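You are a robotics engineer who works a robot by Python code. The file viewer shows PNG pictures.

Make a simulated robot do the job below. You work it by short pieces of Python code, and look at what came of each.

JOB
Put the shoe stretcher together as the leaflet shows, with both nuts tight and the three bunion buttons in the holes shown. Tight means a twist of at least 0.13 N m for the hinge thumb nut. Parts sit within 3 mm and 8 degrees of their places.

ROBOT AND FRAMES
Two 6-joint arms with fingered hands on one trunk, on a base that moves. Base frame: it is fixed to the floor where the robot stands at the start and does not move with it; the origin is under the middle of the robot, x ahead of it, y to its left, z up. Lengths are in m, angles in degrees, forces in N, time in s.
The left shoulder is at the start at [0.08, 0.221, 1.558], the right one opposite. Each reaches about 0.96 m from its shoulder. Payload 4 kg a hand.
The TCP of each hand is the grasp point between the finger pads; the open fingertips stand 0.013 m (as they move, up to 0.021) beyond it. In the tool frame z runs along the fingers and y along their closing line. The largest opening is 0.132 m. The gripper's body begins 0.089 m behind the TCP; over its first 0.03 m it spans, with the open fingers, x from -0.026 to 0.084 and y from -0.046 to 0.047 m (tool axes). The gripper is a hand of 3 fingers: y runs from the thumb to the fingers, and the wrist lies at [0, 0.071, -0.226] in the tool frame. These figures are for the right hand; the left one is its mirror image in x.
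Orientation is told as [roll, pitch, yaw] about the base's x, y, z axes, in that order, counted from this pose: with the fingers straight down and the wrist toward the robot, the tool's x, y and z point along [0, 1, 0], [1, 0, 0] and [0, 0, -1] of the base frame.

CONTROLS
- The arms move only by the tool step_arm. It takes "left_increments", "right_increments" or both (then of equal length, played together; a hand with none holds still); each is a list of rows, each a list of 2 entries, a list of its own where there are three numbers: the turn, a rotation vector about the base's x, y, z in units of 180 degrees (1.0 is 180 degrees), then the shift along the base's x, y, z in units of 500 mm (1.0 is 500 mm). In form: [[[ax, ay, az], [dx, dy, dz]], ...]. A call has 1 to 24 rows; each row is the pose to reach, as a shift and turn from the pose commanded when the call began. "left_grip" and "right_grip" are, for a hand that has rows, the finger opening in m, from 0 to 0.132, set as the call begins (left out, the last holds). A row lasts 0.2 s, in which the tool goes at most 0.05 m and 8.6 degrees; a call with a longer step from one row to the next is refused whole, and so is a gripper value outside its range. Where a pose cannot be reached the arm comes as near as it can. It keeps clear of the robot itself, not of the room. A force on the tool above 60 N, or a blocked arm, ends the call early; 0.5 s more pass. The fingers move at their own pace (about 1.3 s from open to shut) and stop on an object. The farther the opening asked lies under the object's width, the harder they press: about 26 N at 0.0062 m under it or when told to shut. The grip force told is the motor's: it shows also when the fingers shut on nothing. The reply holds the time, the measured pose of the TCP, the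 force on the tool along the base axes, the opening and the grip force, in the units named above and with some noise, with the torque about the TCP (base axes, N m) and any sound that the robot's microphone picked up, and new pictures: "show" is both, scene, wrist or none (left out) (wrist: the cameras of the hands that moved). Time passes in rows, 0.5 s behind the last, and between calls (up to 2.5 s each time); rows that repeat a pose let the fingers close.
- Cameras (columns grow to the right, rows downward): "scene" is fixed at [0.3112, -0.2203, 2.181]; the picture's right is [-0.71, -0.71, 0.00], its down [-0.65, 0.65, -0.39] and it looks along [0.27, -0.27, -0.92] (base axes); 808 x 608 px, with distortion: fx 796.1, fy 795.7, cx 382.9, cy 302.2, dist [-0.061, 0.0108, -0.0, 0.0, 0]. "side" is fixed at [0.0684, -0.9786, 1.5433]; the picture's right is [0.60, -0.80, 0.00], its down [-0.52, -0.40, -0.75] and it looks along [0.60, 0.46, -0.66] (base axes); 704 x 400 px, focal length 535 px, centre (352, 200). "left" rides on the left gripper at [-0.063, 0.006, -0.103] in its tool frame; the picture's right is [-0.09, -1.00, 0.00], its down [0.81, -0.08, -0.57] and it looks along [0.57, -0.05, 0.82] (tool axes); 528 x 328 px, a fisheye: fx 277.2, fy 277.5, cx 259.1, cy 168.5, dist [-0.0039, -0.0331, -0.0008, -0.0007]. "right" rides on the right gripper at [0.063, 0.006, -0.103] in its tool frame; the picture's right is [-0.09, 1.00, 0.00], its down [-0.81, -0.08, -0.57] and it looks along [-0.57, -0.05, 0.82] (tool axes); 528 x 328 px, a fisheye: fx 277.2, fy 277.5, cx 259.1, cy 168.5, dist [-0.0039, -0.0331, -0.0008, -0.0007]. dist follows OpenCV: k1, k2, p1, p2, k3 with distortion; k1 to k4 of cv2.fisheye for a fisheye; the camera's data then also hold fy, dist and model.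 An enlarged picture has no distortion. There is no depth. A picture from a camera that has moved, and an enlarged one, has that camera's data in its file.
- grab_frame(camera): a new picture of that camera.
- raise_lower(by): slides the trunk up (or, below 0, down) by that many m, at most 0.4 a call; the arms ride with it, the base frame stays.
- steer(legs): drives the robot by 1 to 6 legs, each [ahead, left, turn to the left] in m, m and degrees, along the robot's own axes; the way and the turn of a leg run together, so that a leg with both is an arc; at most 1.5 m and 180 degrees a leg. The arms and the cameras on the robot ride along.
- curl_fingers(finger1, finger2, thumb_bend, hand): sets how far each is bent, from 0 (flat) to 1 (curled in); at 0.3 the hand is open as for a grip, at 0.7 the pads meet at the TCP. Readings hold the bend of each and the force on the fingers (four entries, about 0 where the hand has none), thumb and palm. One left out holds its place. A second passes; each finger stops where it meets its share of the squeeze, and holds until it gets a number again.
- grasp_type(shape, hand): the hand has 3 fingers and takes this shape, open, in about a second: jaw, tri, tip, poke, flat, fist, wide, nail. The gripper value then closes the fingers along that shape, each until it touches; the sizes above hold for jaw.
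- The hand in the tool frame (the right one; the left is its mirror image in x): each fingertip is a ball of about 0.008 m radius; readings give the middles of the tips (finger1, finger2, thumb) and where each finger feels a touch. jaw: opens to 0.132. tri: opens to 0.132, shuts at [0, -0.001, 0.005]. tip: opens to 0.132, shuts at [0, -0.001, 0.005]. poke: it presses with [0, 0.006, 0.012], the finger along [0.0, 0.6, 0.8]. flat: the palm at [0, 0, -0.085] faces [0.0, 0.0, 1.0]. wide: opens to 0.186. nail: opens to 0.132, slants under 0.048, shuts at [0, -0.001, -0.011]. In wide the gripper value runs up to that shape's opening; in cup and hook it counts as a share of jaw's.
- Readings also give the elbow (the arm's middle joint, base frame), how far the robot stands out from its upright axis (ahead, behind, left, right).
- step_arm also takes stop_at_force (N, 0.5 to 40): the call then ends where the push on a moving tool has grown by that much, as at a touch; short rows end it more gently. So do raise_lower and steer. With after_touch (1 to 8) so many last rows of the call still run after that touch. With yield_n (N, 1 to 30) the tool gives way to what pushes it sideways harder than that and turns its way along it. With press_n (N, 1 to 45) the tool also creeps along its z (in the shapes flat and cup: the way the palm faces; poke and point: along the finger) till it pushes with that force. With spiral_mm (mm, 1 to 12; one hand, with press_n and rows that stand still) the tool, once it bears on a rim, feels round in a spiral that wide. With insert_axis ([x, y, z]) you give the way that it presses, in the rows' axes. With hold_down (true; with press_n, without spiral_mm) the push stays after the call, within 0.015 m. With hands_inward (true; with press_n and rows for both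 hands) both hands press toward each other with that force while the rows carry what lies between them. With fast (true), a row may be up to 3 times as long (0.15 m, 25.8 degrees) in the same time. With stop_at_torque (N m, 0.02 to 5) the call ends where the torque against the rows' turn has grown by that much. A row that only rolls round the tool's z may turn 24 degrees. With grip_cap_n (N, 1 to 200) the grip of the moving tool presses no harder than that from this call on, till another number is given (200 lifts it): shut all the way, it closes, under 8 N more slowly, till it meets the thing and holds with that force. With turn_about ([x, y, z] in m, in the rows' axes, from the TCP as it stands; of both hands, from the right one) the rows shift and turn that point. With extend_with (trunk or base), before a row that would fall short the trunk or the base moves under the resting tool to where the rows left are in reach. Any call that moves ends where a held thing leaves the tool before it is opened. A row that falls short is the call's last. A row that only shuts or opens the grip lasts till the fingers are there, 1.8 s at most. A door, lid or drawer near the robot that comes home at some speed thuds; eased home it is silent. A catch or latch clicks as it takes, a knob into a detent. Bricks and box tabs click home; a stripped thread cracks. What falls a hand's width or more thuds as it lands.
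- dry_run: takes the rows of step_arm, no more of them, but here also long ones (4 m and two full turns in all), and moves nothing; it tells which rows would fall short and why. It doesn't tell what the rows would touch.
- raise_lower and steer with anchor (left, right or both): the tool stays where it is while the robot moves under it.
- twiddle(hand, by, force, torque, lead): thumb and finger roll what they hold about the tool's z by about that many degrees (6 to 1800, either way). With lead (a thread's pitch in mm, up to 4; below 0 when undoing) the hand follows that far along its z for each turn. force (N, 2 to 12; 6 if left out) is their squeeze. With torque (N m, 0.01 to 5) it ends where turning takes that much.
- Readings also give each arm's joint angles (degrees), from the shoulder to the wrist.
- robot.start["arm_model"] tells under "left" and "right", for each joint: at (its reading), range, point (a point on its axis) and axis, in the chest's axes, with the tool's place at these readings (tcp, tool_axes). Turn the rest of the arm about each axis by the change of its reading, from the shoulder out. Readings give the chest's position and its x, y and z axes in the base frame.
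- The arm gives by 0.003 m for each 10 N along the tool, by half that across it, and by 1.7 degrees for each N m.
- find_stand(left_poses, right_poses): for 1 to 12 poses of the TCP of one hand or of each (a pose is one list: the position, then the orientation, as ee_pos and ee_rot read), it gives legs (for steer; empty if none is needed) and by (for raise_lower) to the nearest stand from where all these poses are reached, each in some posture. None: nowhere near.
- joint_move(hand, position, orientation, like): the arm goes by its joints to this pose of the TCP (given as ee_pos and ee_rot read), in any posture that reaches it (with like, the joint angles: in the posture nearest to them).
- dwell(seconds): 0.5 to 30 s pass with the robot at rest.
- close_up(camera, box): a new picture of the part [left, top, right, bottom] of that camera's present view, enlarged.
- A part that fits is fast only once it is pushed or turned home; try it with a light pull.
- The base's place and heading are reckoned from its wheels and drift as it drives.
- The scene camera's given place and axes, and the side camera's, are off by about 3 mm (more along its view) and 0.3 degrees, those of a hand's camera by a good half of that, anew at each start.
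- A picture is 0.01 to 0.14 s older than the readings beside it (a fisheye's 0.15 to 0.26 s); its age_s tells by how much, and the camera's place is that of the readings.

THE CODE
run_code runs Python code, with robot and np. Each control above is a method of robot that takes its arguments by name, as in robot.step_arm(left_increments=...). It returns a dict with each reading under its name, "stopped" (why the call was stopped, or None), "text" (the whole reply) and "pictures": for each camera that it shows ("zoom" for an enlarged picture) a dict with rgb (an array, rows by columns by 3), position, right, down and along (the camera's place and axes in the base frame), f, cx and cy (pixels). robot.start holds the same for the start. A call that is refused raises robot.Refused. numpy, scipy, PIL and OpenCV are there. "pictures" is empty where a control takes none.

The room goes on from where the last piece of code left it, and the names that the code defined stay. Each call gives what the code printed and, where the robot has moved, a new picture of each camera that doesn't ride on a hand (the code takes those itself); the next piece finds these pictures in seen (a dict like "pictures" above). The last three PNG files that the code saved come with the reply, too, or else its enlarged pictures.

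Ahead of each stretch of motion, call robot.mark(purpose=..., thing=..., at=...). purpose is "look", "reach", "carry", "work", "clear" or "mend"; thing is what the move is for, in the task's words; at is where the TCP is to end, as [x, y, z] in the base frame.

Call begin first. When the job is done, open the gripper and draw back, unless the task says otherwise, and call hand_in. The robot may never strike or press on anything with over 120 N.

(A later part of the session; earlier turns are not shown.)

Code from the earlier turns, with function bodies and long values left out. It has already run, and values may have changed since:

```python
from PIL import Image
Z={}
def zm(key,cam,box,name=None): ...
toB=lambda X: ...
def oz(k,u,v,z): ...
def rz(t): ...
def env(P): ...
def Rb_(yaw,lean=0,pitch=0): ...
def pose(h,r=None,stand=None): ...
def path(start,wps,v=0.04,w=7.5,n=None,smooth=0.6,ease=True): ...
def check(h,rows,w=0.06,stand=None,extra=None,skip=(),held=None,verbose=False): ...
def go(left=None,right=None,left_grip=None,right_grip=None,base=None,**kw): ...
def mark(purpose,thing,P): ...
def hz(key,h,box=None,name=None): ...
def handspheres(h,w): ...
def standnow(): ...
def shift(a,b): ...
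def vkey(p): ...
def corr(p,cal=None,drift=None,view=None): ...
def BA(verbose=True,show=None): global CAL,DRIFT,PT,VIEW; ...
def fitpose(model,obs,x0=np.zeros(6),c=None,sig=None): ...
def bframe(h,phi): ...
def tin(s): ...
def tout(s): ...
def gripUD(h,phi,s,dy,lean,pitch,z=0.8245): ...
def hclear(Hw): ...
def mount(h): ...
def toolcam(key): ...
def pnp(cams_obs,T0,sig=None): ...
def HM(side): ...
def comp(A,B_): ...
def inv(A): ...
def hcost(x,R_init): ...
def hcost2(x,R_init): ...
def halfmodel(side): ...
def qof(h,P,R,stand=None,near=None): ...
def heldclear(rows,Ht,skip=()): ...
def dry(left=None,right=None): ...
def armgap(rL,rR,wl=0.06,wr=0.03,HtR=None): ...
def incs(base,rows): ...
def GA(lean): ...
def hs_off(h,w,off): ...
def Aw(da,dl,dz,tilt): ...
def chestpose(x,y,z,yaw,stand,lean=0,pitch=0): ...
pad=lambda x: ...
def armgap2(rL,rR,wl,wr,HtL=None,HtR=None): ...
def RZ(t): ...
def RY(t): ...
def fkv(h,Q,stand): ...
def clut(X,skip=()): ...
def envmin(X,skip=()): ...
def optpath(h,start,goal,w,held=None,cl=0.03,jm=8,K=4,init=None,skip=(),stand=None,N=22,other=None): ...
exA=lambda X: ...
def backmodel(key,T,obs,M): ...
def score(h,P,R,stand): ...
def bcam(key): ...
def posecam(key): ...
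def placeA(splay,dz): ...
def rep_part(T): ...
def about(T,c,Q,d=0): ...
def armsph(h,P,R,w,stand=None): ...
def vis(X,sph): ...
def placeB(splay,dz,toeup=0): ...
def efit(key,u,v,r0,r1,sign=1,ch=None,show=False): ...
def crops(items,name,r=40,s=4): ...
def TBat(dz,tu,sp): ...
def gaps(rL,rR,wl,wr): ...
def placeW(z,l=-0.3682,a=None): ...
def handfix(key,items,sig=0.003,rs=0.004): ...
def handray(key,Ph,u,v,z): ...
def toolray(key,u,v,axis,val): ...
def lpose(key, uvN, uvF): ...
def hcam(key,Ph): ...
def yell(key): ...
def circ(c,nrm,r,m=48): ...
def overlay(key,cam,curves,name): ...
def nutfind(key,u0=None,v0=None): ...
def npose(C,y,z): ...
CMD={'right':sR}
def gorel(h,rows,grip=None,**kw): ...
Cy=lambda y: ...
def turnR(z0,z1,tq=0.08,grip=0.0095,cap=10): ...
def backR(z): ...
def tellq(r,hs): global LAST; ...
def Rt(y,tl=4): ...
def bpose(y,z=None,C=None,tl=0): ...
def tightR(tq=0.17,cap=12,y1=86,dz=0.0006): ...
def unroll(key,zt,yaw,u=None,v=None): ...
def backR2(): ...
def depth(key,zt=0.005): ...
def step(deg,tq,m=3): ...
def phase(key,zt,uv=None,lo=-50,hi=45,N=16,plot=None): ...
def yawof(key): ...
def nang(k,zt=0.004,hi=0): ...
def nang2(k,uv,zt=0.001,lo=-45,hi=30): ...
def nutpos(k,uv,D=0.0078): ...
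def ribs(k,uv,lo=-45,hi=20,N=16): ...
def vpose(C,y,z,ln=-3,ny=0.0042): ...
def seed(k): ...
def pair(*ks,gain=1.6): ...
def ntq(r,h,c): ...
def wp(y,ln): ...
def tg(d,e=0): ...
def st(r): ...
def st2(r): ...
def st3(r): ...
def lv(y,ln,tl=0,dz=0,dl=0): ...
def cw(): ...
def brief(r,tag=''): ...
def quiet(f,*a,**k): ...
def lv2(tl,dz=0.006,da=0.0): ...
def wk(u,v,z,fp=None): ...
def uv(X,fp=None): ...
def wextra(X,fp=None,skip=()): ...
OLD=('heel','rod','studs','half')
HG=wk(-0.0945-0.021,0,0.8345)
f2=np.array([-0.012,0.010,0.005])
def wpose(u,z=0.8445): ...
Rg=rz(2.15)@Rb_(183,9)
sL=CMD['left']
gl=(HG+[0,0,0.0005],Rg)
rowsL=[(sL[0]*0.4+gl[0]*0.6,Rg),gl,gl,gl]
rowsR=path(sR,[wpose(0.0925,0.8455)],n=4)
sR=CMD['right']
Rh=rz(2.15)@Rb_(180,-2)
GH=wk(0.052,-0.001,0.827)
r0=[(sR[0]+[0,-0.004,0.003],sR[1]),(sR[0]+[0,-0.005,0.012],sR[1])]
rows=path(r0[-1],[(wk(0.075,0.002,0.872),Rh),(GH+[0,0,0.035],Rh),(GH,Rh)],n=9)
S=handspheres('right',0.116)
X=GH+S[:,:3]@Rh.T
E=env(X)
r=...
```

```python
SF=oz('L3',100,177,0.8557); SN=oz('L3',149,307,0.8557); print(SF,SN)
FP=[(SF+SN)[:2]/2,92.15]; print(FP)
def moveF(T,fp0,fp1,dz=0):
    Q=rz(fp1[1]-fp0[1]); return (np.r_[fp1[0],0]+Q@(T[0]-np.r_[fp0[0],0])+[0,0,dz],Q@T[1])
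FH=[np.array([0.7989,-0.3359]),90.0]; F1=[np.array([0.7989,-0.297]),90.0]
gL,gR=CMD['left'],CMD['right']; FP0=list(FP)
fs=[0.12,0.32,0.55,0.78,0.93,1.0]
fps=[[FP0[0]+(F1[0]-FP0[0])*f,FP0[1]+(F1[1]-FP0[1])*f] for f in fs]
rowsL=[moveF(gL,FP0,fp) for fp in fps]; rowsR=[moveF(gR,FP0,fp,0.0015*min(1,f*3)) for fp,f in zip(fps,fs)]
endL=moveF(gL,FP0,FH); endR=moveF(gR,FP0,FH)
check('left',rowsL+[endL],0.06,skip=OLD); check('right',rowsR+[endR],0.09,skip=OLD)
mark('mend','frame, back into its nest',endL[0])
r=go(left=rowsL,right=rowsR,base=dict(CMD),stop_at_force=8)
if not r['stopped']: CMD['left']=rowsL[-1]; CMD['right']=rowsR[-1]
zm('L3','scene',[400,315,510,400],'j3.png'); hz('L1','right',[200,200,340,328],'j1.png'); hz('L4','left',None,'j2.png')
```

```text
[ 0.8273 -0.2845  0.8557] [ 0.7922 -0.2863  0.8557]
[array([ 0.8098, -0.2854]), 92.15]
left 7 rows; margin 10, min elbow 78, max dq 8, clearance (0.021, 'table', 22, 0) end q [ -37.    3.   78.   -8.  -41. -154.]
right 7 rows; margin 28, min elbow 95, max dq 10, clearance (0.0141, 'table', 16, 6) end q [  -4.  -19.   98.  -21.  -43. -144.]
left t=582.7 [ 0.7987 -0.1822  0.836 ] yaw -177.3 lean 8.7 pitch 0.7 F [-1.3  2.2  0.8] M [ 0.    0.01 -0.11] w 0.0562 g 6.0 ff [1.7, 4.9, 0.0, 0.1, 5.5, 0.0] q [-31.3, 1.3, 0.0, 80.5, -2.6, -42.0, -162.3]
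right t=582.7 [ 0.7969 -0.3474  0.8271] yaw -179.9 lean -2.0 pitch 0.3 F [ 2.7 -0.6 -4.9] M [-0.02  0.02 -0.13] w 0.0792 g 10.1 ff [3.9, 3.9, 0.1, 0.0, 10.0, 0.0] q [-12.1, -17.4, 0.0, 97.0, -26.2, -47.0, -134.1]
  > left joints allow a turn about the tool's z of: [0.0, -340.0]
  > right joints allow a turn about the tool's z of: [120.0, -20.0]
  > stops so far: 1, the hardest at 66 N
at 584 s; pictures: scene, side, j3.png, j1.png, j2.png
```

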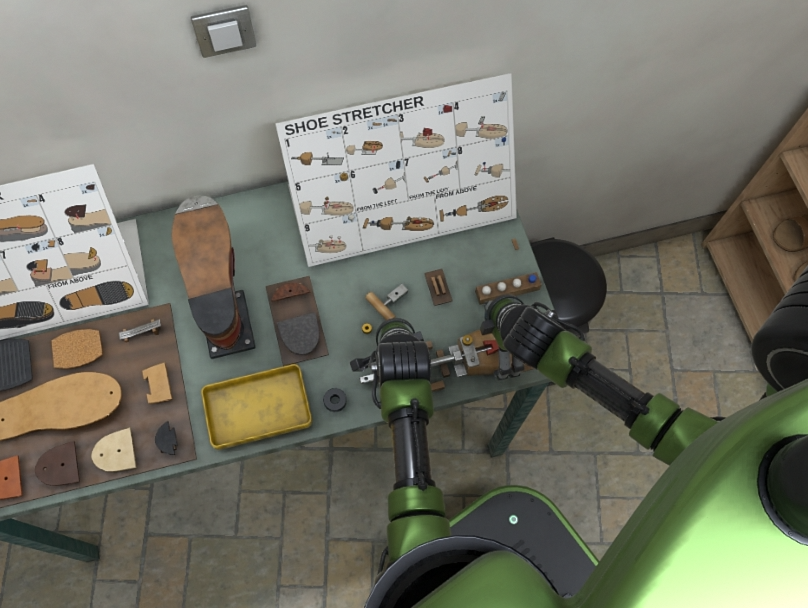

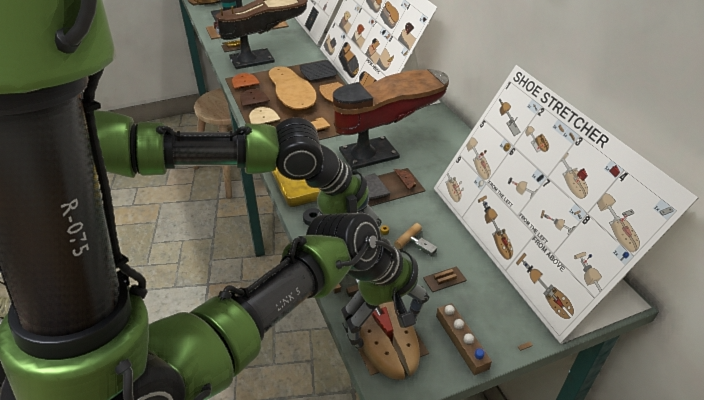

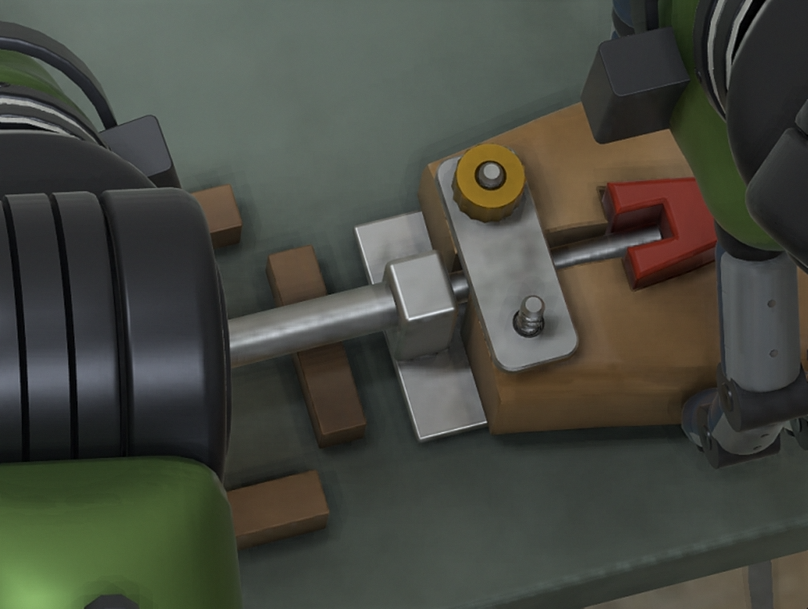

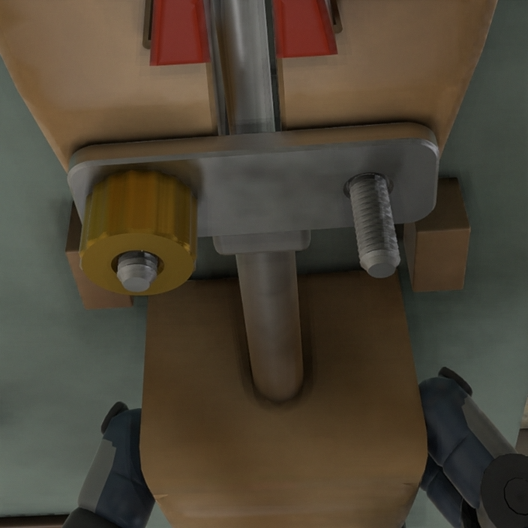

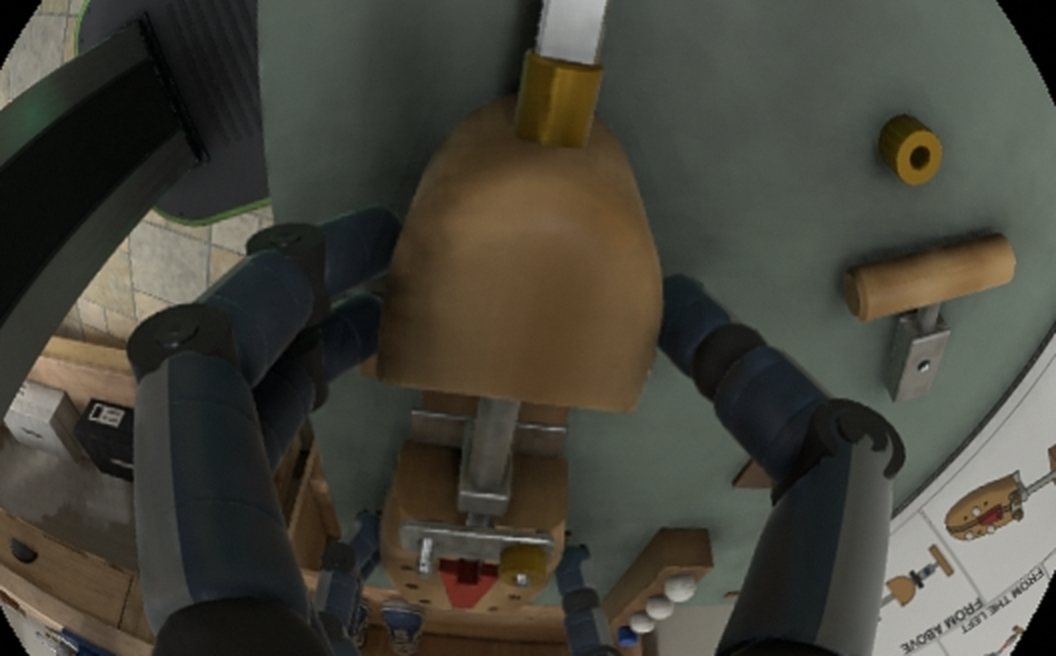

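```python
SF=oz('L3',490,174,0.8557); SN=oz('L3',532,305,0.8557); print(SF,SN,(SF+SN)/2)
print('plate',oz('L3',355,227,0.803),oz('L3',420,440,0.803))
print('heel bottom corners',oz('L1',150,280,0.8005),oz('L1',398,270,0.8005))
print('near guide top',oz('L1',414,290,0.813),oz('L1',463,289,0.813),oz('L1',414,231,0.813),oz('L1',470,229,0.813))
print('far guide top',oz('L1',84,308,0.813),oz('L1',131,307,0.813),oz('L1',66,253,0.813))
zm('L5','scene',[350,360,390,395],'j1.png'); hz('L6','right',[220,255,330,300],'j2.png')
```

```text
[ 0.8159 -0.2968  0.8557] [ 0.7805 -0.2968  0.8557] [ 0.7982 -0.2968  0.8557]
plate [ 0.8282 -0.2695  0.803 ] [ 0.7691 -0.2692  0.803 ]
heel bottom corners [ 0.8297 -0.2018  0.8005] [ 0.7652 -0.2003  0.8005]
near guide top [ 0.7637 -0.2123  0.813 ] [ 0.752  -0.2116  0.813 ] [ 0.7645 -0.2366  0.813 ] [ 0.7522 -0.2362  0.813 ]
far guide top [ 0.8437 -0.2119  0.813 ] [ 0.8322 -0.2112  0.813 ] [ 0.8435 -0.2355  0.813 ]
at 587 s; pictures: j1.png, j2.png
```

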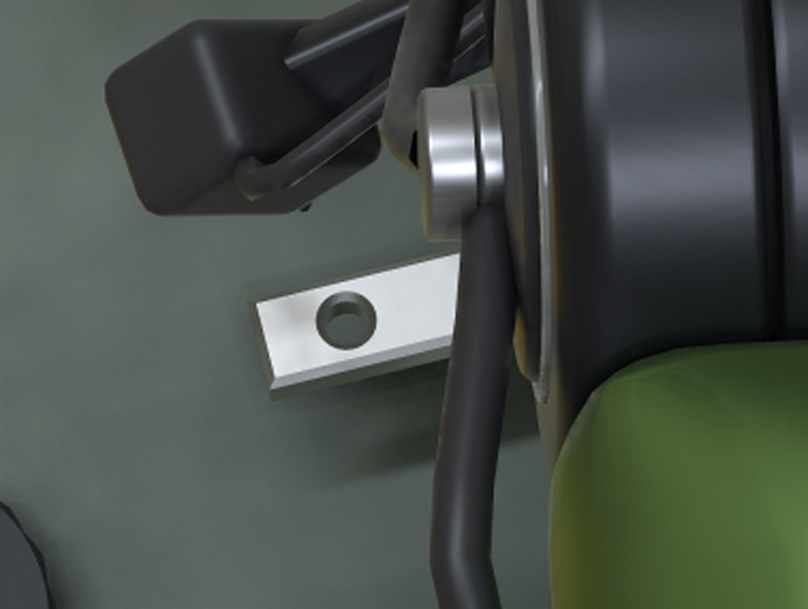

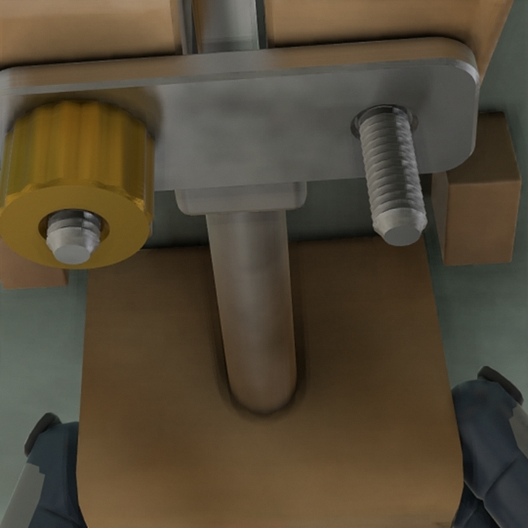

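```python
d=np.array([0.0007,-0.0391,0]); gL,gR=CMD['left'],CMD['right']
fs=np.array([0.06,0.16,0.27,0.38,0.5,0.62,0.74,0.85,0.93,0.98,1.0,1.0])
rowsL=[(gL[0]+d*[min(1,f*4),f,0],gL[1]) for f in fs]; rowsR=[(gR[0]+d*[min(1,f*4),f,0]-[0,0,0.0015*np.clip((f-0.4)/0.6,0,1)],gR[1]) for f in fs]
r=go(left=rowsL,right=rowsR,base=dict(CMD),stop_at_force=8)
if not r['stopped']: CMD['left']=rowsL[-1]; CMD['right']=rowsR[-1]
zm('L3','scene',[420,310,530,395],'j3.png'); hz('L1','right',None,'j1.png'); zm('L2','side',[360,280,460,400],'j2.png')
```

```text
left t=591.1 [ 0.799  -0.22    0.8362] yaw -177.2 lean 8.8 pitch 0.4 F [-1.   1.1 -0.5] M [-0.03 -0.07 -0.11] w 0.0562 g 4.6 ff [1.8, 4.6, 0.0, 0.1, 4.9, 0.1] q [-36.8, 2.8, 0.0, 78.8, -7.9, -42.2, -154.0]
right t=591.1 [ 0.7966 -0.3861  0.826 ] yaw -179.9 lean -1.8 pitch 0.2 F [ 0.9 -0.4 -3.8] M [-0.01  0.06 -0.11] w 0.0798 g 9.7 ff [4.2, 4.2, 0.0, 0.1, 9.6, 0.0] q [-4.3, -20.0, 0.0, 98.7, -21.4, -43.1, -143.1]
  > left joints allow a turn about the tool's z of: [10.0, -340.0]
  > right joints allow a turn about the tool's z of: [120.0, -10.0]
  > stops so far: 1, the hardest at 66 N
at 593 s; pictures: scene, side, j3.png, j1.png, j2.png
```

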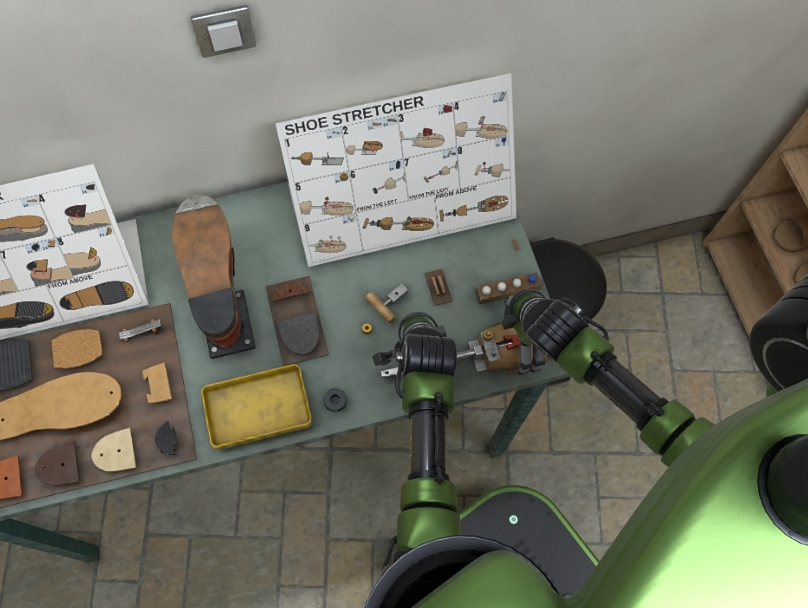

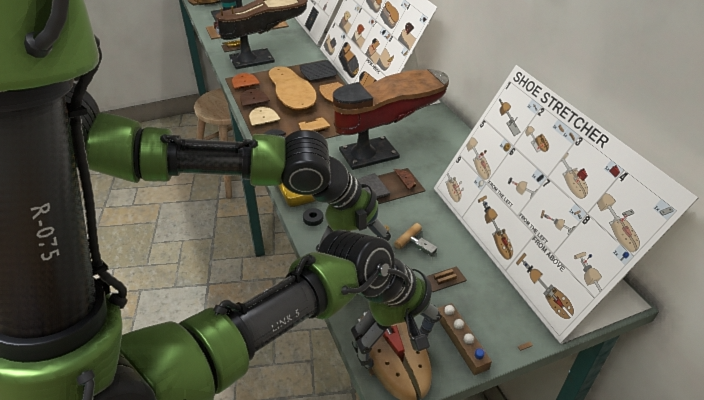

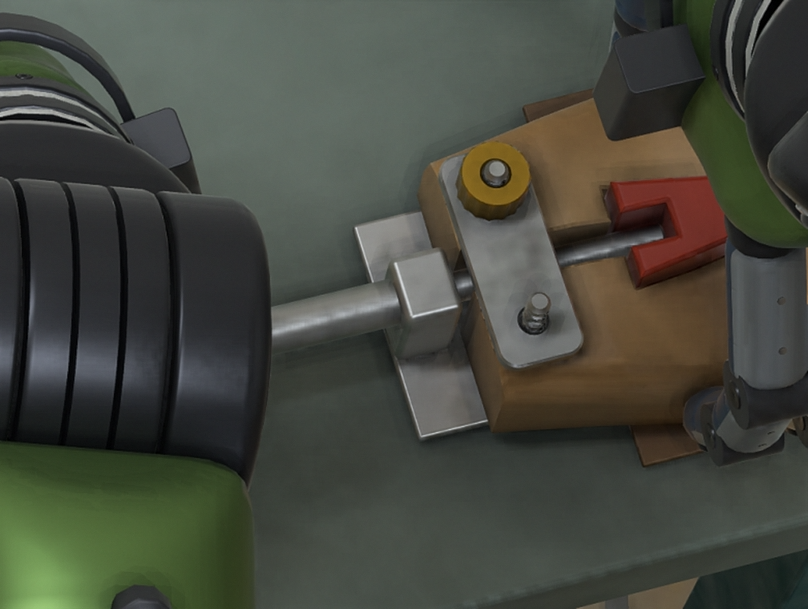

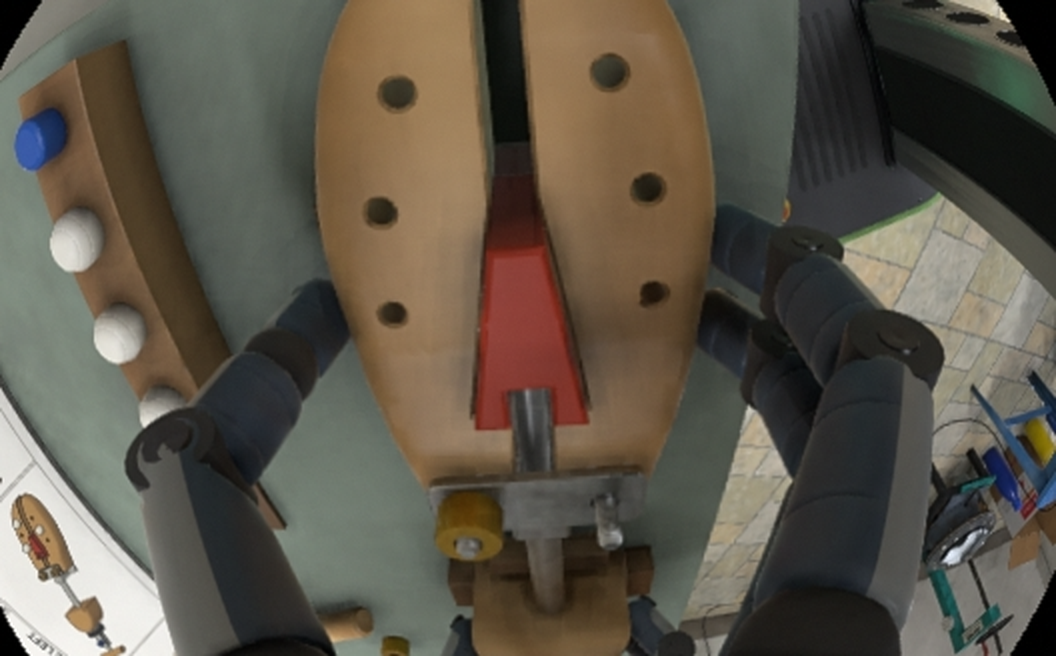

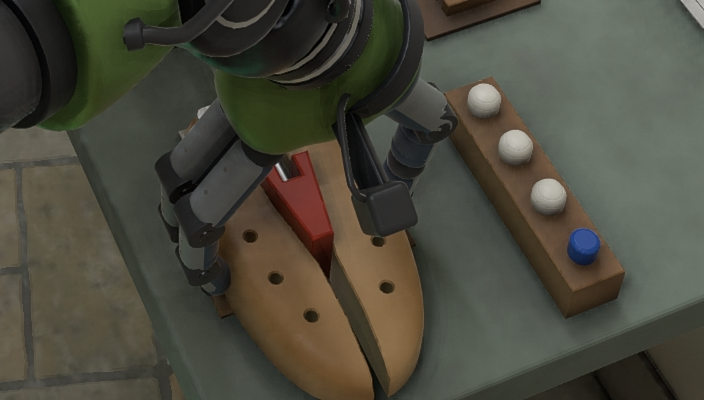

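```python
seen_t=set()
for k in Z:
    r=Z[k].get('r')
    if not r or Z[k].get('cam')!='right': continue
    t=r['time']
    if t<150 or t>460 or t in seen_t: continue
    seen_t.add(t); P,R=pose('right',r,Z[k]['stand'])
    yaw=np.degrees(np.arctan2(R[1,1],R[0,1]))%360
    tch=r.get('right_touch'); f=lambda a:None if a is None else (np.array(a)*1000).round(1).tolist()
    ff=r['right_finger forces']
    print(k,t,'yaw %.0f z %.4f'%(yaw,P[2]),r['right_shape'][:4],'w',r['right_gripper_width'],'g',r['right_grasp_force'],'ff',ff[0],ff[1],ff[4],'F',toB(r['right_force']).round(1),'Mz %.2f'%r['right_moment'][2],'tipy',[round(x[1]*1000,1) for x in r['right_fingertips']],'tch',[f(x) for x in tch] if tch and max(ff)>0.5 else '')
```

```text
r49c 152.9 yaw 182 z 0.8749 tip w 0.0098 g 6.8 ff 3.0 2.7 5.0 F [-0.8  0.4 -1.1] Mz -0.04 tipy [10.2, 12.6, -12.8] tch [[5.7, 6.5, 4.5], [-6.3, 8.8, 5.4], [-2.2, -7.2, 3.5]]
r50d 155.7 yaw 182 z 0.8586 tip w 0.01 g 7.3 ff 3.2 3.5 5.6 F [0.3 1.  2.3] Mz 0.01 tipy [10.2, 11.5, -14.6] tch [[6.5, 6.2, 5.2], [-6.0, 8.1, 4.7], [-3.0, -7.7, 3.3]]
r51d 169.7 yaw 122 z 0.8578 tip w 0.0172 g 0.1 ff 0.0 0.1 0.0 F [ 0.2  0.7 -0.6] Mz 0.01 tipy [17.3, 16.9, -18.9] tch 
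r52d 233.4 yaw 122 z 0.8561 tip w 0.0122 g 0.0 ff 0.3 0.2 1.7 F [ 0.3 -1.1  0.8] Mz -0.05 tipy [11.0, 11.6, -16.2] tch [None, None, [0.2, -9.4, 3.8]]
r53d 235.0 yaw 194 z 0.8572 tip w 0.0203 g 0.1 ff 0.0 0.0 0.0 F [0.3 0.2 0.2] Mz -0.01 tipy [17.5, 17.6, -18.9] tch 
r54d 237.3 yaw 107 z 0.8565 tip w 0.0126 g 10.0 ff 4.9 2.9 7.3 F [-0.4 -1.4  1.1] Mz 0.04 tipy [11.8, 10.8, -12.5] tch [[7.2, 7.9, 3.9], [-5.8, 7.6, 3.5], [1.0, -6.2, 2.8]]
r55d 265.0 yaw 107 z 0.8563 tip w 0.009 g 2.5 ff 0.0 0.1 1.3 F [ 0.1 -1.3 -0.5] Mz -0.02 tipy [10.4, 10.8, -11.3] tch [None, None, [0.7, -6.5, 3.6]]
r56d 266.5 yaw 114 z 0.8556 tip w 0.0187 g 0.0 ff 0.4 0.0 0.0 F [-0.9 -0.8  1.2] Mz 0.02 tipy [17.7, 18.3, -19.2] tch 
r57d 268.6 yaw 192 z 0.8549 tip w 0.0193 g 0.0 ff 0.1 0.0 0.0 F [0.3 0.2 1. ] Mz 0.00 tipy [17.7, 18.3, -19.2] tch 
r58d 274.8 yaw 114 z 0.8555 tip w 0.0031 g 0.0 ff 7.2 8.2 0.0 F [ 3.6 -1.9  5.3] Mz 0.05 tipy [3.9, 11.6, -10.7] tch [[7.7, 9.6, 7.2], [-8.7, 12.1, 12.3], None]
r59d 279.8 yaw 114 z 0.8633 tip w 0.0068 g 0.0 ff 45.7 100.6 0.0 F [ 2.4 -1.  -6.1] Mz -0.13 tipy [10.7, 17.1, -10.5] tch [[8.2, 12.5, 12.9], [-9.1, 17.9, 15.2], None]
r61d 289.6 yaw 114 z 0.8562 tip w 0.0054 g 0.0 ff 52.6 69.1 0.0 F [-0.7 -1.1  0.4] Mz 0.05 tipy [8.1, 13.6, -10.5] tch [[8.1, 9.1, 10.7], [-9.2, 16.0, 15.3], None]
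r62d 294.2 yaw 114 z 0.8555 fing w 0.0514 g 0.1 ff 0.0 0.1 0.0 F [-0.1 -0.5 -0.6] Mz -0.01 tipy [54.7, 30.8, -10.5] tch 
r64d 303.1 yaw 114 z 0.8557 fing w 0.0797 g 0.0 ff 0.0 0.0 0.1 F [-0.8 -0.6 -0.6] Mz 0.03 tipy [69.0, 30.8, -24.8] tch 
r65d 306.7 yaw 138 z 0.8532 fing w 0.0803 g 0.1 ff 0.0 0.0 0.0 F [-0.  -0.1  0.4] Mz 0.00 tipy [69.0, 30.8, -24.8] tch 
r66d 310.8 yaw 138 z 0.8551 fing w 0.0675 g 6.7 ff 0.0 5.3 8.1 F [ 2.9 -1.5 -0.1] Mz -0.04 tipy [69.0, 15.8, -13.2] tch [None, [-7.2, 14.4, 15.3], [-3.5, -10.6, 8.6]]
r67d 315.8 yaw 150 z 0.8568 fing w 0.0754 g 0.0 ff 0.1 0.1 0.1 F [-0.9  0.   0.5] Mz -0.03 tipy [69.0, 20.8, -20.7] tch 
r68d 317.9 yaw 150 z 0.8565 fing w 0.065 g 6.0 ff 0.1 7.0 5.2 F [-1.6  0.8  0.3] Mz 0.00 tipy [69.0, 9.3, -10.1] tch [None, [-9.6, 6.0, 9.3], [-2.9, -8.2, 7.6]]
r69 321.3 yaw 150 z 0.8566 fing w 0.065 g 6.8 ff 0.0 7.0 5.4 F [-1.5  0.3 -0.3] Mz 0.03 tipy [69.0, 9.3, -10.1] tch [None, [-9.1, 6.5, 9.9], [-2.7, -8.0, 7.4]]
r70d 327.8 yaw 150 z 0.8569 fing w 0.0734 g 0.1 ff 0.0 0.0 0.0 F [-0.2  0.5 -1. ] Mz 0.00 tipy [62.0, 26.2, -24.7] tch 
r71d 335.0 yaw 112 z 0.8520 fing w 0.0734 g 0.0 ff 0.1 0.0 0.0 F [-0.6  0.1 -0.8] Mz -0.03 tipy [62.0, 26.2, -24.7] tch 
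r72d 339.0 yaw 112 z 0.8530 fing w 0.0599 g 11.1 ff 0.1 10.8 10.9 F [ 0.9 -1.2  1.6] Mz -0.01 tipy [62.0, 15.4, -11.0] tch [None, [-10.4, 10.8, 10.8], [-1.3, -5.3, 3.6]]
r73e 343.3 yaw 103 z 0.8556 fing w 0.0597 g 12.0 ff 0.0 9.0 15.2 F [ 1.5 -1.8  6.8] Mz 0.01 tipy [62.0, 13.9, -11.5] tch [None, [-9.6, 9.8, 9.0], [-1.0, -8.9, 12.4]]
r74d 346.5 yaw 192 z 0.8552 tip w 0.0211 g 0.2 ff 8.8 0.0 0.1 F [-2.9  1.5  4.3] Mz -0.08 tipy [16.1, 18.6, -20.6] tch [[10.8, 14.2, 9.2], None, None]
r75d 354.4 yaw 138 z 0.8571 tip w 0.021 g 0.0 ff 0.0 0.0 0.0 F [-0.1 -0.5  0.5] Mz 0.00 tipy [19.2, 18.6, -20.6] tch 
r76d 358.4 yaw 86 z 0.8552 tip w 0.0099 g 12.1 ff 7.4 4.0 9.1 F [ 0.6 -0.9  0.5] Mz 0.08 tipy [11.9, 8.5, -11.1] tch [[9.0, 8.0, 5.7], [-5.7, 6.9, 3.9], [-0.6, -5.8, 3.5]]
rb 373.8 yaw 138 z 0.8569 tip w 0.0198 g 0.0 ff 0.0 0.0 0.1 F [ 0.1 -0.1 -0.7] Mz 0.00 tipy [17.6, 16.8, -19.2] tch 
r77d 365.5 yaw 138 z 0.8565 tip w 0.0194 g 0.0 ff 0.1 0.0 0.0 F [-0.5 -0.2  0.8] Mz -0.01 tipy [18.4, 18.2, -18.5] tch 
r78d 368.6 yaw 86 z 0.8560 tip w 0.0106 g 13.9 ff 7.8 5.5 11.3 F [ 2.9 -1.2  0.8] Mz 0.05 tipy [12.0, 9.5, -11.9] tch [[8.2, 7.8, 4.5], [-6.4, 7.3, 4.6], [1.4, -5.8, 4.8]]
q0 375.5 yaw 138 z 0.8552 tip w 0.0095 g 10.3 ff 5.2 4.9 8.9 F [ 2.1 -1.9  0.3] Mz -0.02 tipy [10.6, 8.1, -10.4] tch [[7.0, 9.3, 9.4], [-7.0, 6.8, 10.2], [0.2, -6.7, 3.2]]
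q1 377.0 yaw 128 z 0.8565 tip w 0.0079 g 5.6 ff 2.7 0.7 2.5 F [ 0.1 -0.5 -1. ] Mz 0.02 tipy [10.6, 8.1, -11.2] tch [[7.5, 7.5, 5.7], [-7.3, 6.5, 3.7], [0.7, -6.5, 4.1]]
q2 382.8 yaw 108 z 0.8556 tip w 0.0036 g 1.3 ff 0.0 0.4 0.0 F [-3.1 -1.2  7.3] Mz 0.13 tipy [9.5, 10.5, -9.9] tch 
r80d 384.7 yaw 108 z 0.8554 fing w 0.0579 g 0.1 ff 0.0 0.1 0.1 F [-0.1 -0.4 -0.3] Mz -0.02 tipy [47.2, 26.1, -25.1] tch 
r81d 387.5 yaw 112 z 0.8513 fing w 0.0733 g 0.1 ff 0.0 0.0 0.0 F [-0.   0.2  0.1] Mz 0.00 tipy [62.3, 26.1, -25.1] tch 
q3 389.2 yaw 112 z 0.8564 fing w 0.0543 g 0.1 ff 0.0 0.0 0.0 F [ 5.2 -8.9 21.5] Mz -0.14 tipy [62.3, 13.3, -5.9] tch 
r82 392.6 yaw 112 z 0.8536 fing w 0.0599 g 27.3 ff 0.1 37.9 15.0 F [ 4.1 -1.8  5.7] Mz 0.01 tipy [62.3, 7.0, -11.8] tch [None, [-8.0, 6.4, 11.7], [-0.3, -7.3, 4.9]]
t1 400.1 yaw 88 z 0.8542 fing w 0.0602 g 2.7 ff 0.1 5.8 0.1 F [ 6.4 -2.6  2.1] Mz -0.05 tipy [62.3, 2.2, -12.2] tch [None, [-8.2, 5.9, 8.6], None]
t2 403.8 yaw 138 z 0.8570 tip w 0.021 g 0.0 ff 0.1 0.0 0.0 F [-0.6  0.6  1.6] Mz 0.00 tipy [18.7, 18.8, -20.4] tch 
t3 404.6 yaw 138 z 0.8551 tip w 0.0172 g 0.1 ff 3.0 0.0 0.0 F [ 0.  -1.   3.5] Mz 0.03 tipy [12.5, 14.6, -17.0] tch [[14.8, 10.4, 12.0], None, None]
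t5 410.6 yaw 87 z 0.8560 tip w 0.0096 g 20.5 ff 10.0 9.5 18.5 F [ 0.6 -1.6  4.7] Mz 0.06 tipy [9.3, 11.4, -4.9] tch [[7.3, 6.7, 12.6], [-7.0, 10.1, 13.1], [-0.7, -4.0, 5.1]]
t6 414.3 yaw 87 z 0.8560 tip w 0.0097 g 19.4 ff 10.0 9.3 18.1 F [-1.2 -1.7  4.9] Mz 0.01 tipy [9.3, 11.4, -4.9] tch [[7.4, 7.4, 12.2], [-7.7, 9.7, 13.5], [0.0, -4.3, 4.7]]
t7 418.2 yaw 79 z 0.8561 tip w 0.0085 g 18.1 ff 9.6 8.2 16.7 F [-0.5 -1.9  3. ] Mz 0.06 tipy [9.3, 11.4, -5.0] tch [[7.7, 6.8, 13.2], [-7.2, 10.1, 12.6], [0.1, -4.8, 5.5]]
t8 421.5 yaw 138 z 0.8555 tip w 0.0172 g 0.0 ff 0.0 0.1 0.0 F [-1.   1.4  4.9] Mz -0.09 tipy [17.6, 17.8, -18.3] tch 
t9 423.6 yaw 138 z 0.8556 tip w 0.0058 g 5.7 ff 3.7 2.6 4.4 F [ 0.2 -0.9  2.8] Mz 0.02 tipy [9.8, 9.3, -9.0] tch [[7.2, 7.9, 11.5], [-7.8, 6.6, 12.7], [0.4, -4.3, 3.0]]
t10 425.9 yaw 80 z 0.8550 tip w 0.0039 g 0.9 ff 0.0 0.0 0.1 F [1.1 0.4 1.3] Mz -0.07 tipy [10.3, 11.0, -11.2] tch 
t11 429.7 yaw 140 z 0.8563 tip w 0.0209 g 0.0 ff 0.0 0.0 0.0 F [-0.4 -1.1  1.4] Mz 0.00 tipy [19.8, 18.4, -19.2] tch 
t12 432.9 yaw 140 z 0.8545 tip w 0.0019 g 7.1 ff 1.6 0.9 0.1 F [-0.4 -2.6  3.4] Mz 0.06 tipy [12.2, 13.1, -9.2] tch [[9.3, 11.0, 7.1], [-8.1, 11.2, 6.0], None]
t13 434.3 yaw 124 z 0.8570 tip w 0.0003 g 11.9 ff 131.4 107.3 7.5 F [ 0.8 -2.3  4.2] Mz 0.04 tipy [7.7, 7.2, -1.1] tch [[7.9, 10.1, 8.6], [-7.8, 11.1, 10.3], [-0.1, -0.3, 6.5]]
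t14 438.3 yaw 82 z 0.8565 tip w 0.0004 g 11.7 ff 122.3 96.5 8.2 F [ 0.4 -3.5  4. ] Mz 0.13 tipy [7.7, 7.2, -1.1] tch [[7.5, 10.4, 8.2], [-8.2, 11.5, 10.2], [0.2, -0.1, 7.6]]
t15 447.9 yaw 70 z 0.8566 fing w 0.018 g 98.2 ff 111.4 84.3 0.4 F [ 0.1 -5.1  8.4] Mz 0.07 tipy [8.6, 8.4, -22.1] tch [[8.4, 10.1, 8.7], [-7.9, 12.9, 8.7], [-5.6, -24.6, 14.7]]
t16 452.6 yaw 70 z 0.8571 fing w 0.0328 g 68.1 ff 69.6 59.7 6.6 F [-0.7 -4.1  8.2] Mz 0.04 tipy [12.6, 11.6, -33.4] tch [[7.8, 13.7, 10.0], [-7.7, 15.6, 10.0], [-3.1, -37.4, 13.0]]
t17 456.4 yaw 70 z 0.8564 fing w 0.0328 g 56.0 ff 52.5 51.7 7.9 F [-5.9 -5.4  7. ] Mz -0.02 tipy [29.2, 29.5, -17.3] tch [[9.2, 30.9, 10.4], [-8.1, 32.4, 11.5], [-0.7, -19.2, 13.5]]
at 593 s; pictures: none, as the robot has not moved
```

```python
def mont(keys,name,cols=3,s=400,gain=1.5):
    ims=[Image.fromarray(np.clip(Z[k]['rgb']*gain,0,255).astype(np.uint8)) for k in keys]; ims=[i.resize((s,int(s*i.height/i.width))) for i in ims]
    h=max(i.height for i in ims); M_=Image.new('RGB',(s*cols,h*int(np.ceil(len(ims)/cols))))
    for j,i in enumerate(ims): M_.paste(i,((j%cols)*s,(j//cols)*h))
    M_.save(name)
mont(['t9','t10','t5','q0','q2','r55d'],'j1.png')
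mont(['r54d','r76d','r78d','t13','r72d','r82'],'j2.png')
for k in ('q2','t10','r55d','t8'): print(k,Z[k]['r']['stopped'],Z[k]['r']['right_bend'],Z[k]['r']['right_finger forces'],Z[k]['r']['right_fingertips'])
```

```text
q2 None [0.7, 0.68, 0.69] [0.0, 0.4, 0.1, 0.0, 0.0, 0.0] [[0.0123, 0.0095, 0.0046], [-0.0116, 0.0105, 0.0055], [-0.0002, -0.0099, 0.0041]]
t10 None [0.68, 0.69, 0.69] [0.0, 0.0, 0.0, 0.1, 0.1, 0.1] [[0.0123, 0.0103, 0.0053], [-0.0119, 0.011, 0.0047], [-0.0005, -0.0112, 0.0045]]
r55d None [0.69, 0.68, 0.68] [0.0, 0.1, 0.0, 0.0, 1.3, 0.1] [[0.0124, 0.0104, 0.0041], [-0.0125, 0.0108, 0.0051], [0.0002, -0.0113, 0.0036]]
t8 None [0.64, 0.64, 0.65] [0.0, 0.1, 0.0, 0.1, 0.0, 0.0] [[0.0119, 0.0176, 0.005], [-0.0118, 0.0178, 0.0063], [0.0001, -0.0183, 0.0049]]
at 593 s; pictures: j1.png, j2.png
```

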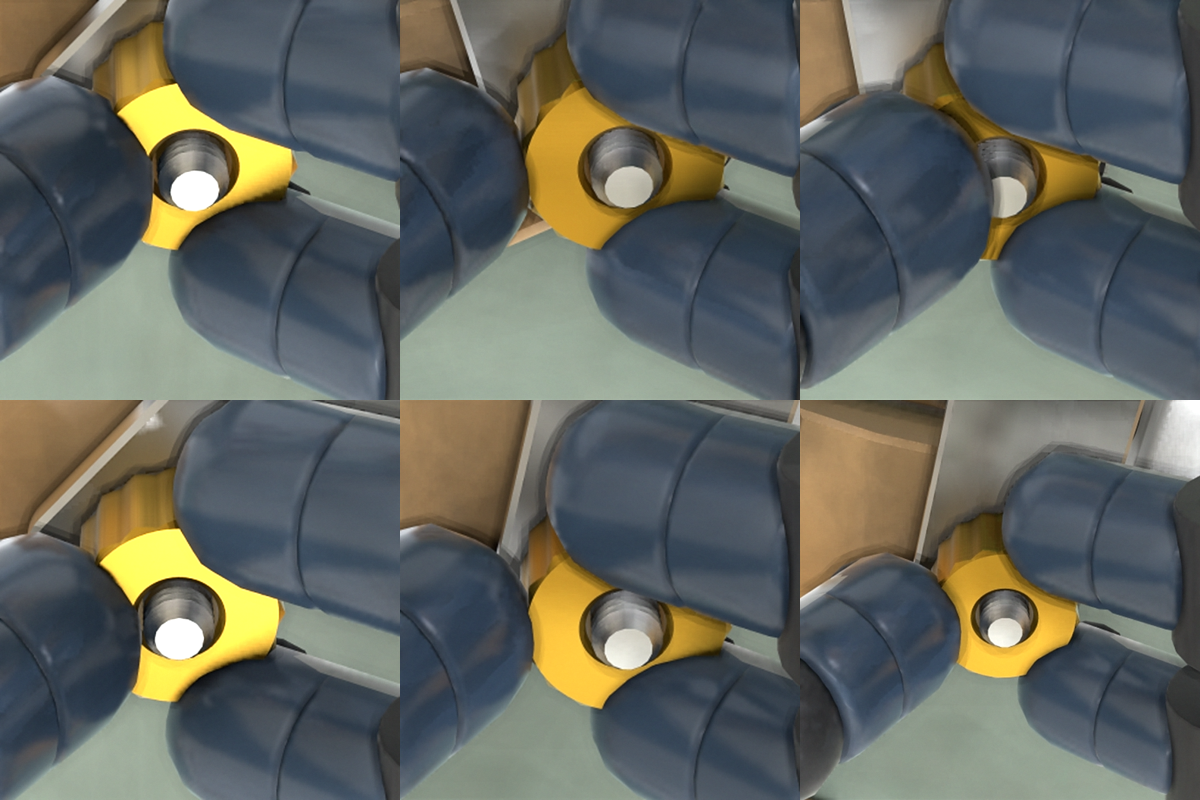

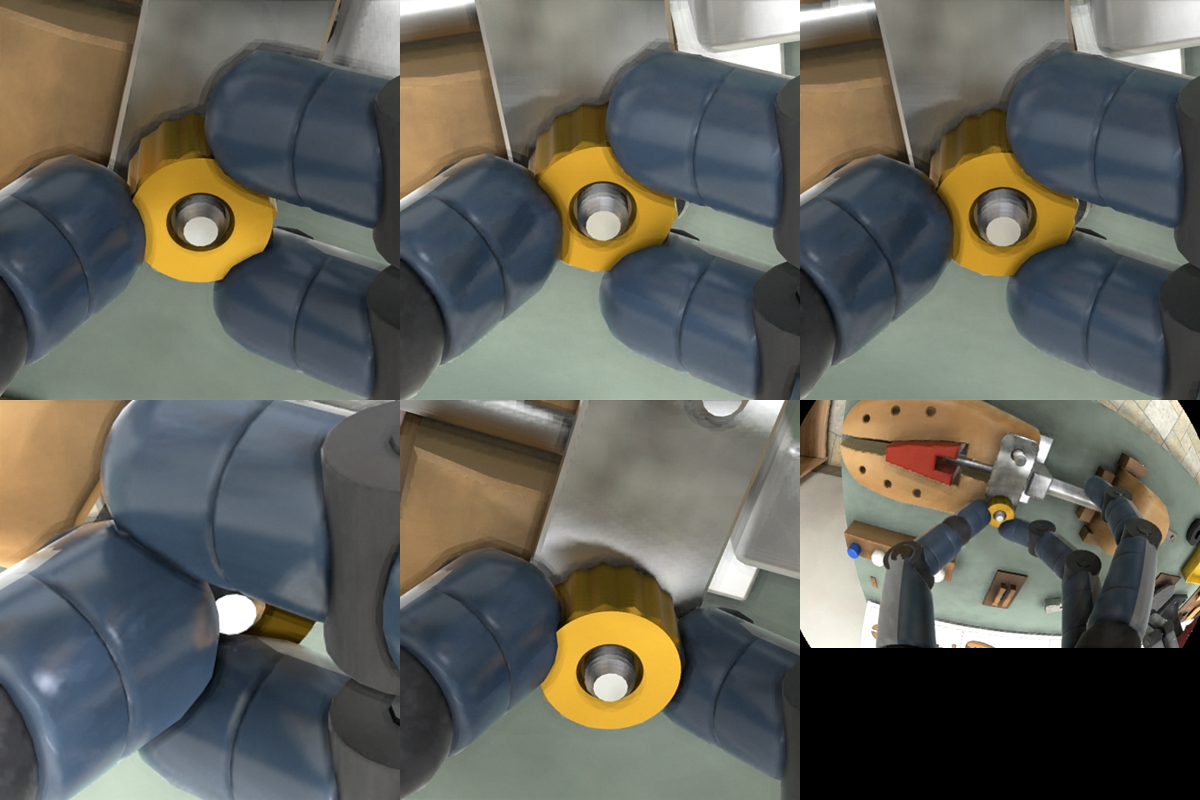

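```python
for k in ['r50d','r52d','r54d','r55d','r58d','r66d','r68d','r72d','r73e','r76d','r78d','q0','q1','q2','t1','t3','t5','t7','t9','t10','t12']:
    try:
        u=seed(k); c=nutpos(k,u,0.0080); r=Z[k]['r']; tips=np.array(r['right_fingertips']); ff=np.array(r['right_finger forces'])[[0,1,4]]; tch=r.get('right_touch') or [None]*3
        print(k,'nut top',(c*1000).round(1),' | '.join('d(%.1f,%.1f) r%.1f F%.1f %s'%((c-t)[0]*1000,(c-t)[1]*1000,np.linalg.norm((c-t)[:2])*1000,f,'' if x is None else ((np.array(x)-t)*1000).round(1).tolist()) for t,f,x in zip(tips,ff,tch)))
    except Exception as e: print(k,'fail',e)
```

```text
r50d nut top [0.6 2.3 0.8] d(-12.3,-7.9) r14.6 F3.2 [-6.4, -4.0, 0.1] | d(12.7,-9.2) r15.7 F3.5 [6.1, -3.4, -0.4] | d(0.7,16.9) r16.9 F5.6 [-2.9, 6.9, 0.2]
r52d nut top [-1.4  0.9  4.1] d(-14.3,-10.1) r17.5 F0.3  | d(10.2,-10.7) r14.8 F0.2  | d(-1.4,17.1) r17.2 F1.7 [0.2, 6.8, -0.9]
r54d nut top [0.1 3.  2.2] d(-12.5,-8.8) r15.3 F4.9 [-5.4, -3.9, -0.1] | d(12.3,-7.8) r14.6 F2.9 [6.4, -3.2, -0.3] | d(0.4,15.5) r15.5 F7.3 [1.3, 6.3, -0.2]
r55d nut top [-0.3  3.5  4. ] d(-12.7,-6.9) r14.5 F0.0  | d(12.2,-7.3) r14.2 F0.1  | d(-0.5,14.8) r14.8 F1.3 [0.5, 4.8, 0.0]
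r58d nut top [22.8 -9.3  1.2] d(11.3,-13.2) r17.4 F7.2 [-3.8, 5.7, 4.0] | d(35.2,-20.9) r40.9 F8.2 [3.7, 0.5, 7.0] | d(22.6,1.4) r22.6 F0.0 
r66d nut top [-6.4  1.8  2.6] d(-18.5,-67.2) r69.7 F0.0  | d(5.6,-14.0) r15.1 F5.3 [4.8, -1.4, 8.3] | d(-6.3,15.0) r16.3 F8.1 [-3.4, 2.6, 5.0]
r68d nut top [20.1 -2.6  5.8] d(8.0,-71.6) r72.1 F0.1  | d(31.8,-11.9) r33.9 F7.0 [2.1, -3.3, 2.7] | d(20.1,7.5) r21.4 F5.2 [-2.9, 1.9, 6.3]
r72d nut top [-6.2  3.6  1.1] d(-18.4,-58.4) r61.3 F0.1  | d(5.7,-11.8) r13.1 F10.8 [1.5, -4.6, 2.5] | d(-6.2,14.6) r15.8 F10.9 [-1.3, 5.7, -0.1]
r73e nut top [-6.7  2.6  3.4] d(-18.9,-59.4) r62.4 F0.0  | d(5.0,-11.3) r12.4 F9.0 [2.1, -4.1, 0.5] | d(-6.5,14.1) r15.5 F15.2 [-0.8, 2.6, 4.1]
r76d nut top [0.8 3.3 3.7] d(-11.1,-8.6) r14.0 F7.4 [-2.9, -3.9, 2.0] | d(13.6,-5.2) r14.5 F4.0 [7.1, -1.6, -0.2] | d(0.7,14.4) r14.5 F9.1 [-0.7, 5.3, 0.8]
r78d nut top [0.1 3.3 3.6] d(-11.8,-8.7) r14.7 F7.8 [-3.7, -4.2, 0.3] | d(11.8,-6.2) r13.3 F5.5 [5.3, -2.2, 0.1] | d(0.2,15.2) r15.2 F11.3 [1.5, 6.1, 1.6]
q0 nut top [0.6 3.4 3. ] d(-11.2,-7.2) r13.4 F5.2 [-4.8, -1.3, 5.7] | d(12.7,-4.7) r13.5 F4.9 [5.1, -1.3, 6.1] | d(0.6,13.8) r13.8 F8.9 [0.2, 3.7, 1.7]
q1 nut top [0.4 3.2 3.6] d(-11.4,-7.4) r13.6 F2.7 [-4.3, -3.1, 2.0] | d(12.5,-4.9) r13.4 F0.7 [4.8, -1.6, -0.4] | d(0.6,14.4) r14.4 F2.5 [0.9, 4.7, 0.9]
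q2 nut top [-1.1  7.4  3.5] d(-13.4,-2.1) r13.6 F0.0  | d(10.5,-3.1) r11.0 F0.4 [2.9, -2.3, 9.0] | d(-0.9,17.3) r17.3 F0.0 
t1 nut top [0.3 6.4 1.2] d(-11.2,-55.9) r57.0 F0.1  | d(12.2,4.2) r12.9 F5.8 [3.7, 3.7, 5.2] | d(1.1,18.6) r18.6 F0.1 
t3 nut top [-1.   4.3  2. ] d(-13.4,-8.2) r15.7 F3.0 [2.4, -2.1, 8.0] | d(11.4,-10.3) r15.4 F0.0  | d(-0.8,21.3) r21.3 F0.0 
t5 nut top [ 8.1 -4.1 10.3] d(-3.9,-13.4) r13.9 F10.0 [-4.7, -2.6, 8.2] | d(19.6,-15.5) r25.0 F9.5 [4.5, -1.3, 8.6] | d(7.9,0.8) r7.9 F18.5 [-0.9, 0.9, 5.9]
t7 nut top [12.1 -3.3  2.3] d(0.1,-12.6) r12.6 F9.6 [-4.3, -2.5, 8.8] | d(23.6,-14.7) r27.8 F8.2 [4.3, -1.3, 8.1] | d(11.7,1.7) r11.8 F16.7 [-0.3, 0.2, 6.0]
t9 nut top [-0.5  4.5  3.6] d(-12.2,-5.3) r13.3 F3.7 [-4.5, -1.9, 6.0] | d(12.1,-4.8) r13.0 F2.6 [4.8, -2.7, 7.4] | d(-0.7,13.5) r13.5 F4.4 [0.2, 4.7, -1.0]
t10 nut top [-0.6  7.2  3.6] d(-12.9,-3.1) r13.3 F0.0 [-5.1, -2.4, 6.2] | d(11.3,-3.8) r11.9 F0.0 [4.1, -4.4, 8.0] | d(-0.1,18.4) r18.4 F0.1 [0.9, 6.9, -1.5]
t12 nut top [-0.5  8.5  3.4] d(-12.7,-3.7) r13.2 F1.6 [-2.9, -1.2, 1.1] | d(10.8,-4.6) r11.8 F0.9 [3.2, -1.9, 0.0] | d(-0.5,17.7) r17.7 F0.1
at 593 s; pictures: none, as the robot has not moved
```

```python
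SF=oz('L3',495,171,0.8557); SN=oz('L3',540,301,0.8557); print(SF,SN); FP=[(SF+SN)[:2]/2,90.0]
def tpose(C,y,z,ln=0,c=(0.006,0.0),h='right'):
    Rr=Rb_(y,ln); return np.r_[(np.r_[C[:2],0]-Rr@np.array([c[0],c[1],0.012]))[:2],z],Rr
for ln in (9,20,30):
    L_=(CMD['left'][0],Rb_(183,ln)); print(ln,gaps([L_],[tpose(SF,y,0.860) for y in range(195,75,-15)],0.06,0.06))
check('right',[tpose(SF,y,0.860) for y in range(200,70,-10)],0.02,skip=OLD,verbose=True)
```

```text
[ 0.8163 -0.3355  0.8557] [ 0.7808 -0.3359  0.8557]
9 [0.024 0.023 0.023 0.009 0.001 0.    0.007 0.02 ]
20 [0.046 0.045 0.048 0.051 0.042 0.038 0.042 0.051]
30 [0.067 0.066 0.062 0.058 0.058 0.061 0.061 0.064]
0 [ 0.8143 -0.3299  0.86  ] [ -10.  -15.  101.   -9.  -46. -165.] 7 (0.0475, 'table', 16) [ 0.46 -0.53  1.15]
1 [ 0.8153 -0.3296  0.86  ] [ -12.  -14.  100.  -19.  -50. -149.] 23 (0.0475, 'table', 16) [ 0.46 -0.53  1.15]
2 [ 0.8163 -0.3295  0.86  ] [ -14.  -13.   99.  -27.  -55. -135.] 37 (0.0475, 'table', 16) [ 0.47 -0.52  1.15]
3 [ 0.8174 -0.3296  0.86  ] [ -16.  -12.   98.  -32.  -60. -124.] 48 (0.0475, 'table', 16) [ 0.48 -0.52  1.15]
4 [ 0.8184 -0.3299  0.86  ] [ -17.  -10.   97.  -36.  -67. -113.] 48 (0.0475, 'table', 16) [ 0.48 -0.51  1.15]
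5 [ 0.8193 -0.3303  0.86  ] [ -18.   -9.   95.  -39.  -74. -104.] 41 (0.0475, 'table', 16) [ 0.49 -0.51  1.15]
6 [ 0.8202 -0.3309  0.86  ] [-18.  -7.  93. -40. -80. -96.] 35 (0.0475, 'table', 16) [ 0.5  -0.5   1.14]
7 [ 0.8209 -0.3316  0.86  ] [-18.  -5.  91. -40. -87. -88.] 28 (0.0475, 'table', 16) [ 0.51 -0.49  1.14]
8 [ 0.8215 -0.3325  0.86  ] [-18.  -3.  89. -39. -93. -81.] 22 (0.0475, 'table', 16) [ 0.52 -0.48  1.15]
9 [ 0.822  -0.3334  0.86  ] [-17.  -1.  88. -38. -99. -73.] 16 (0.0475, 'table', 16) [ 0.53 -0.48  1.15]
10 [ 0.8222 -0.3345  0.86  ] [ -17.    0.   86.  -36. -104.  -66.] 11 (0.0475, 'table', 16) [ 0.54 -0.47  1.15]
11 [ 0.8223 -0.3355  0.86  ] [ -15.    2.   84.  -33. -109.  -58.] 6 (0.0475, 'table', 16) [ 0.55 -0.47  1.15]
12 [ 0.8222 -0.3365  0.86  ] [ -14.    3.   82.  -30. -113.  -50.] 2 (0.0475, 'table', 16) [ 0.56 -0.46  1.15]
right 13 rows; margin 2, min elbow 82, max dq 16, clearance (0.0475, 'table', 16, 0) end q [ -14.    3.   82.  -30. -113.  -50.]
at 593 s; pictures: none, as the robot has not moved
```

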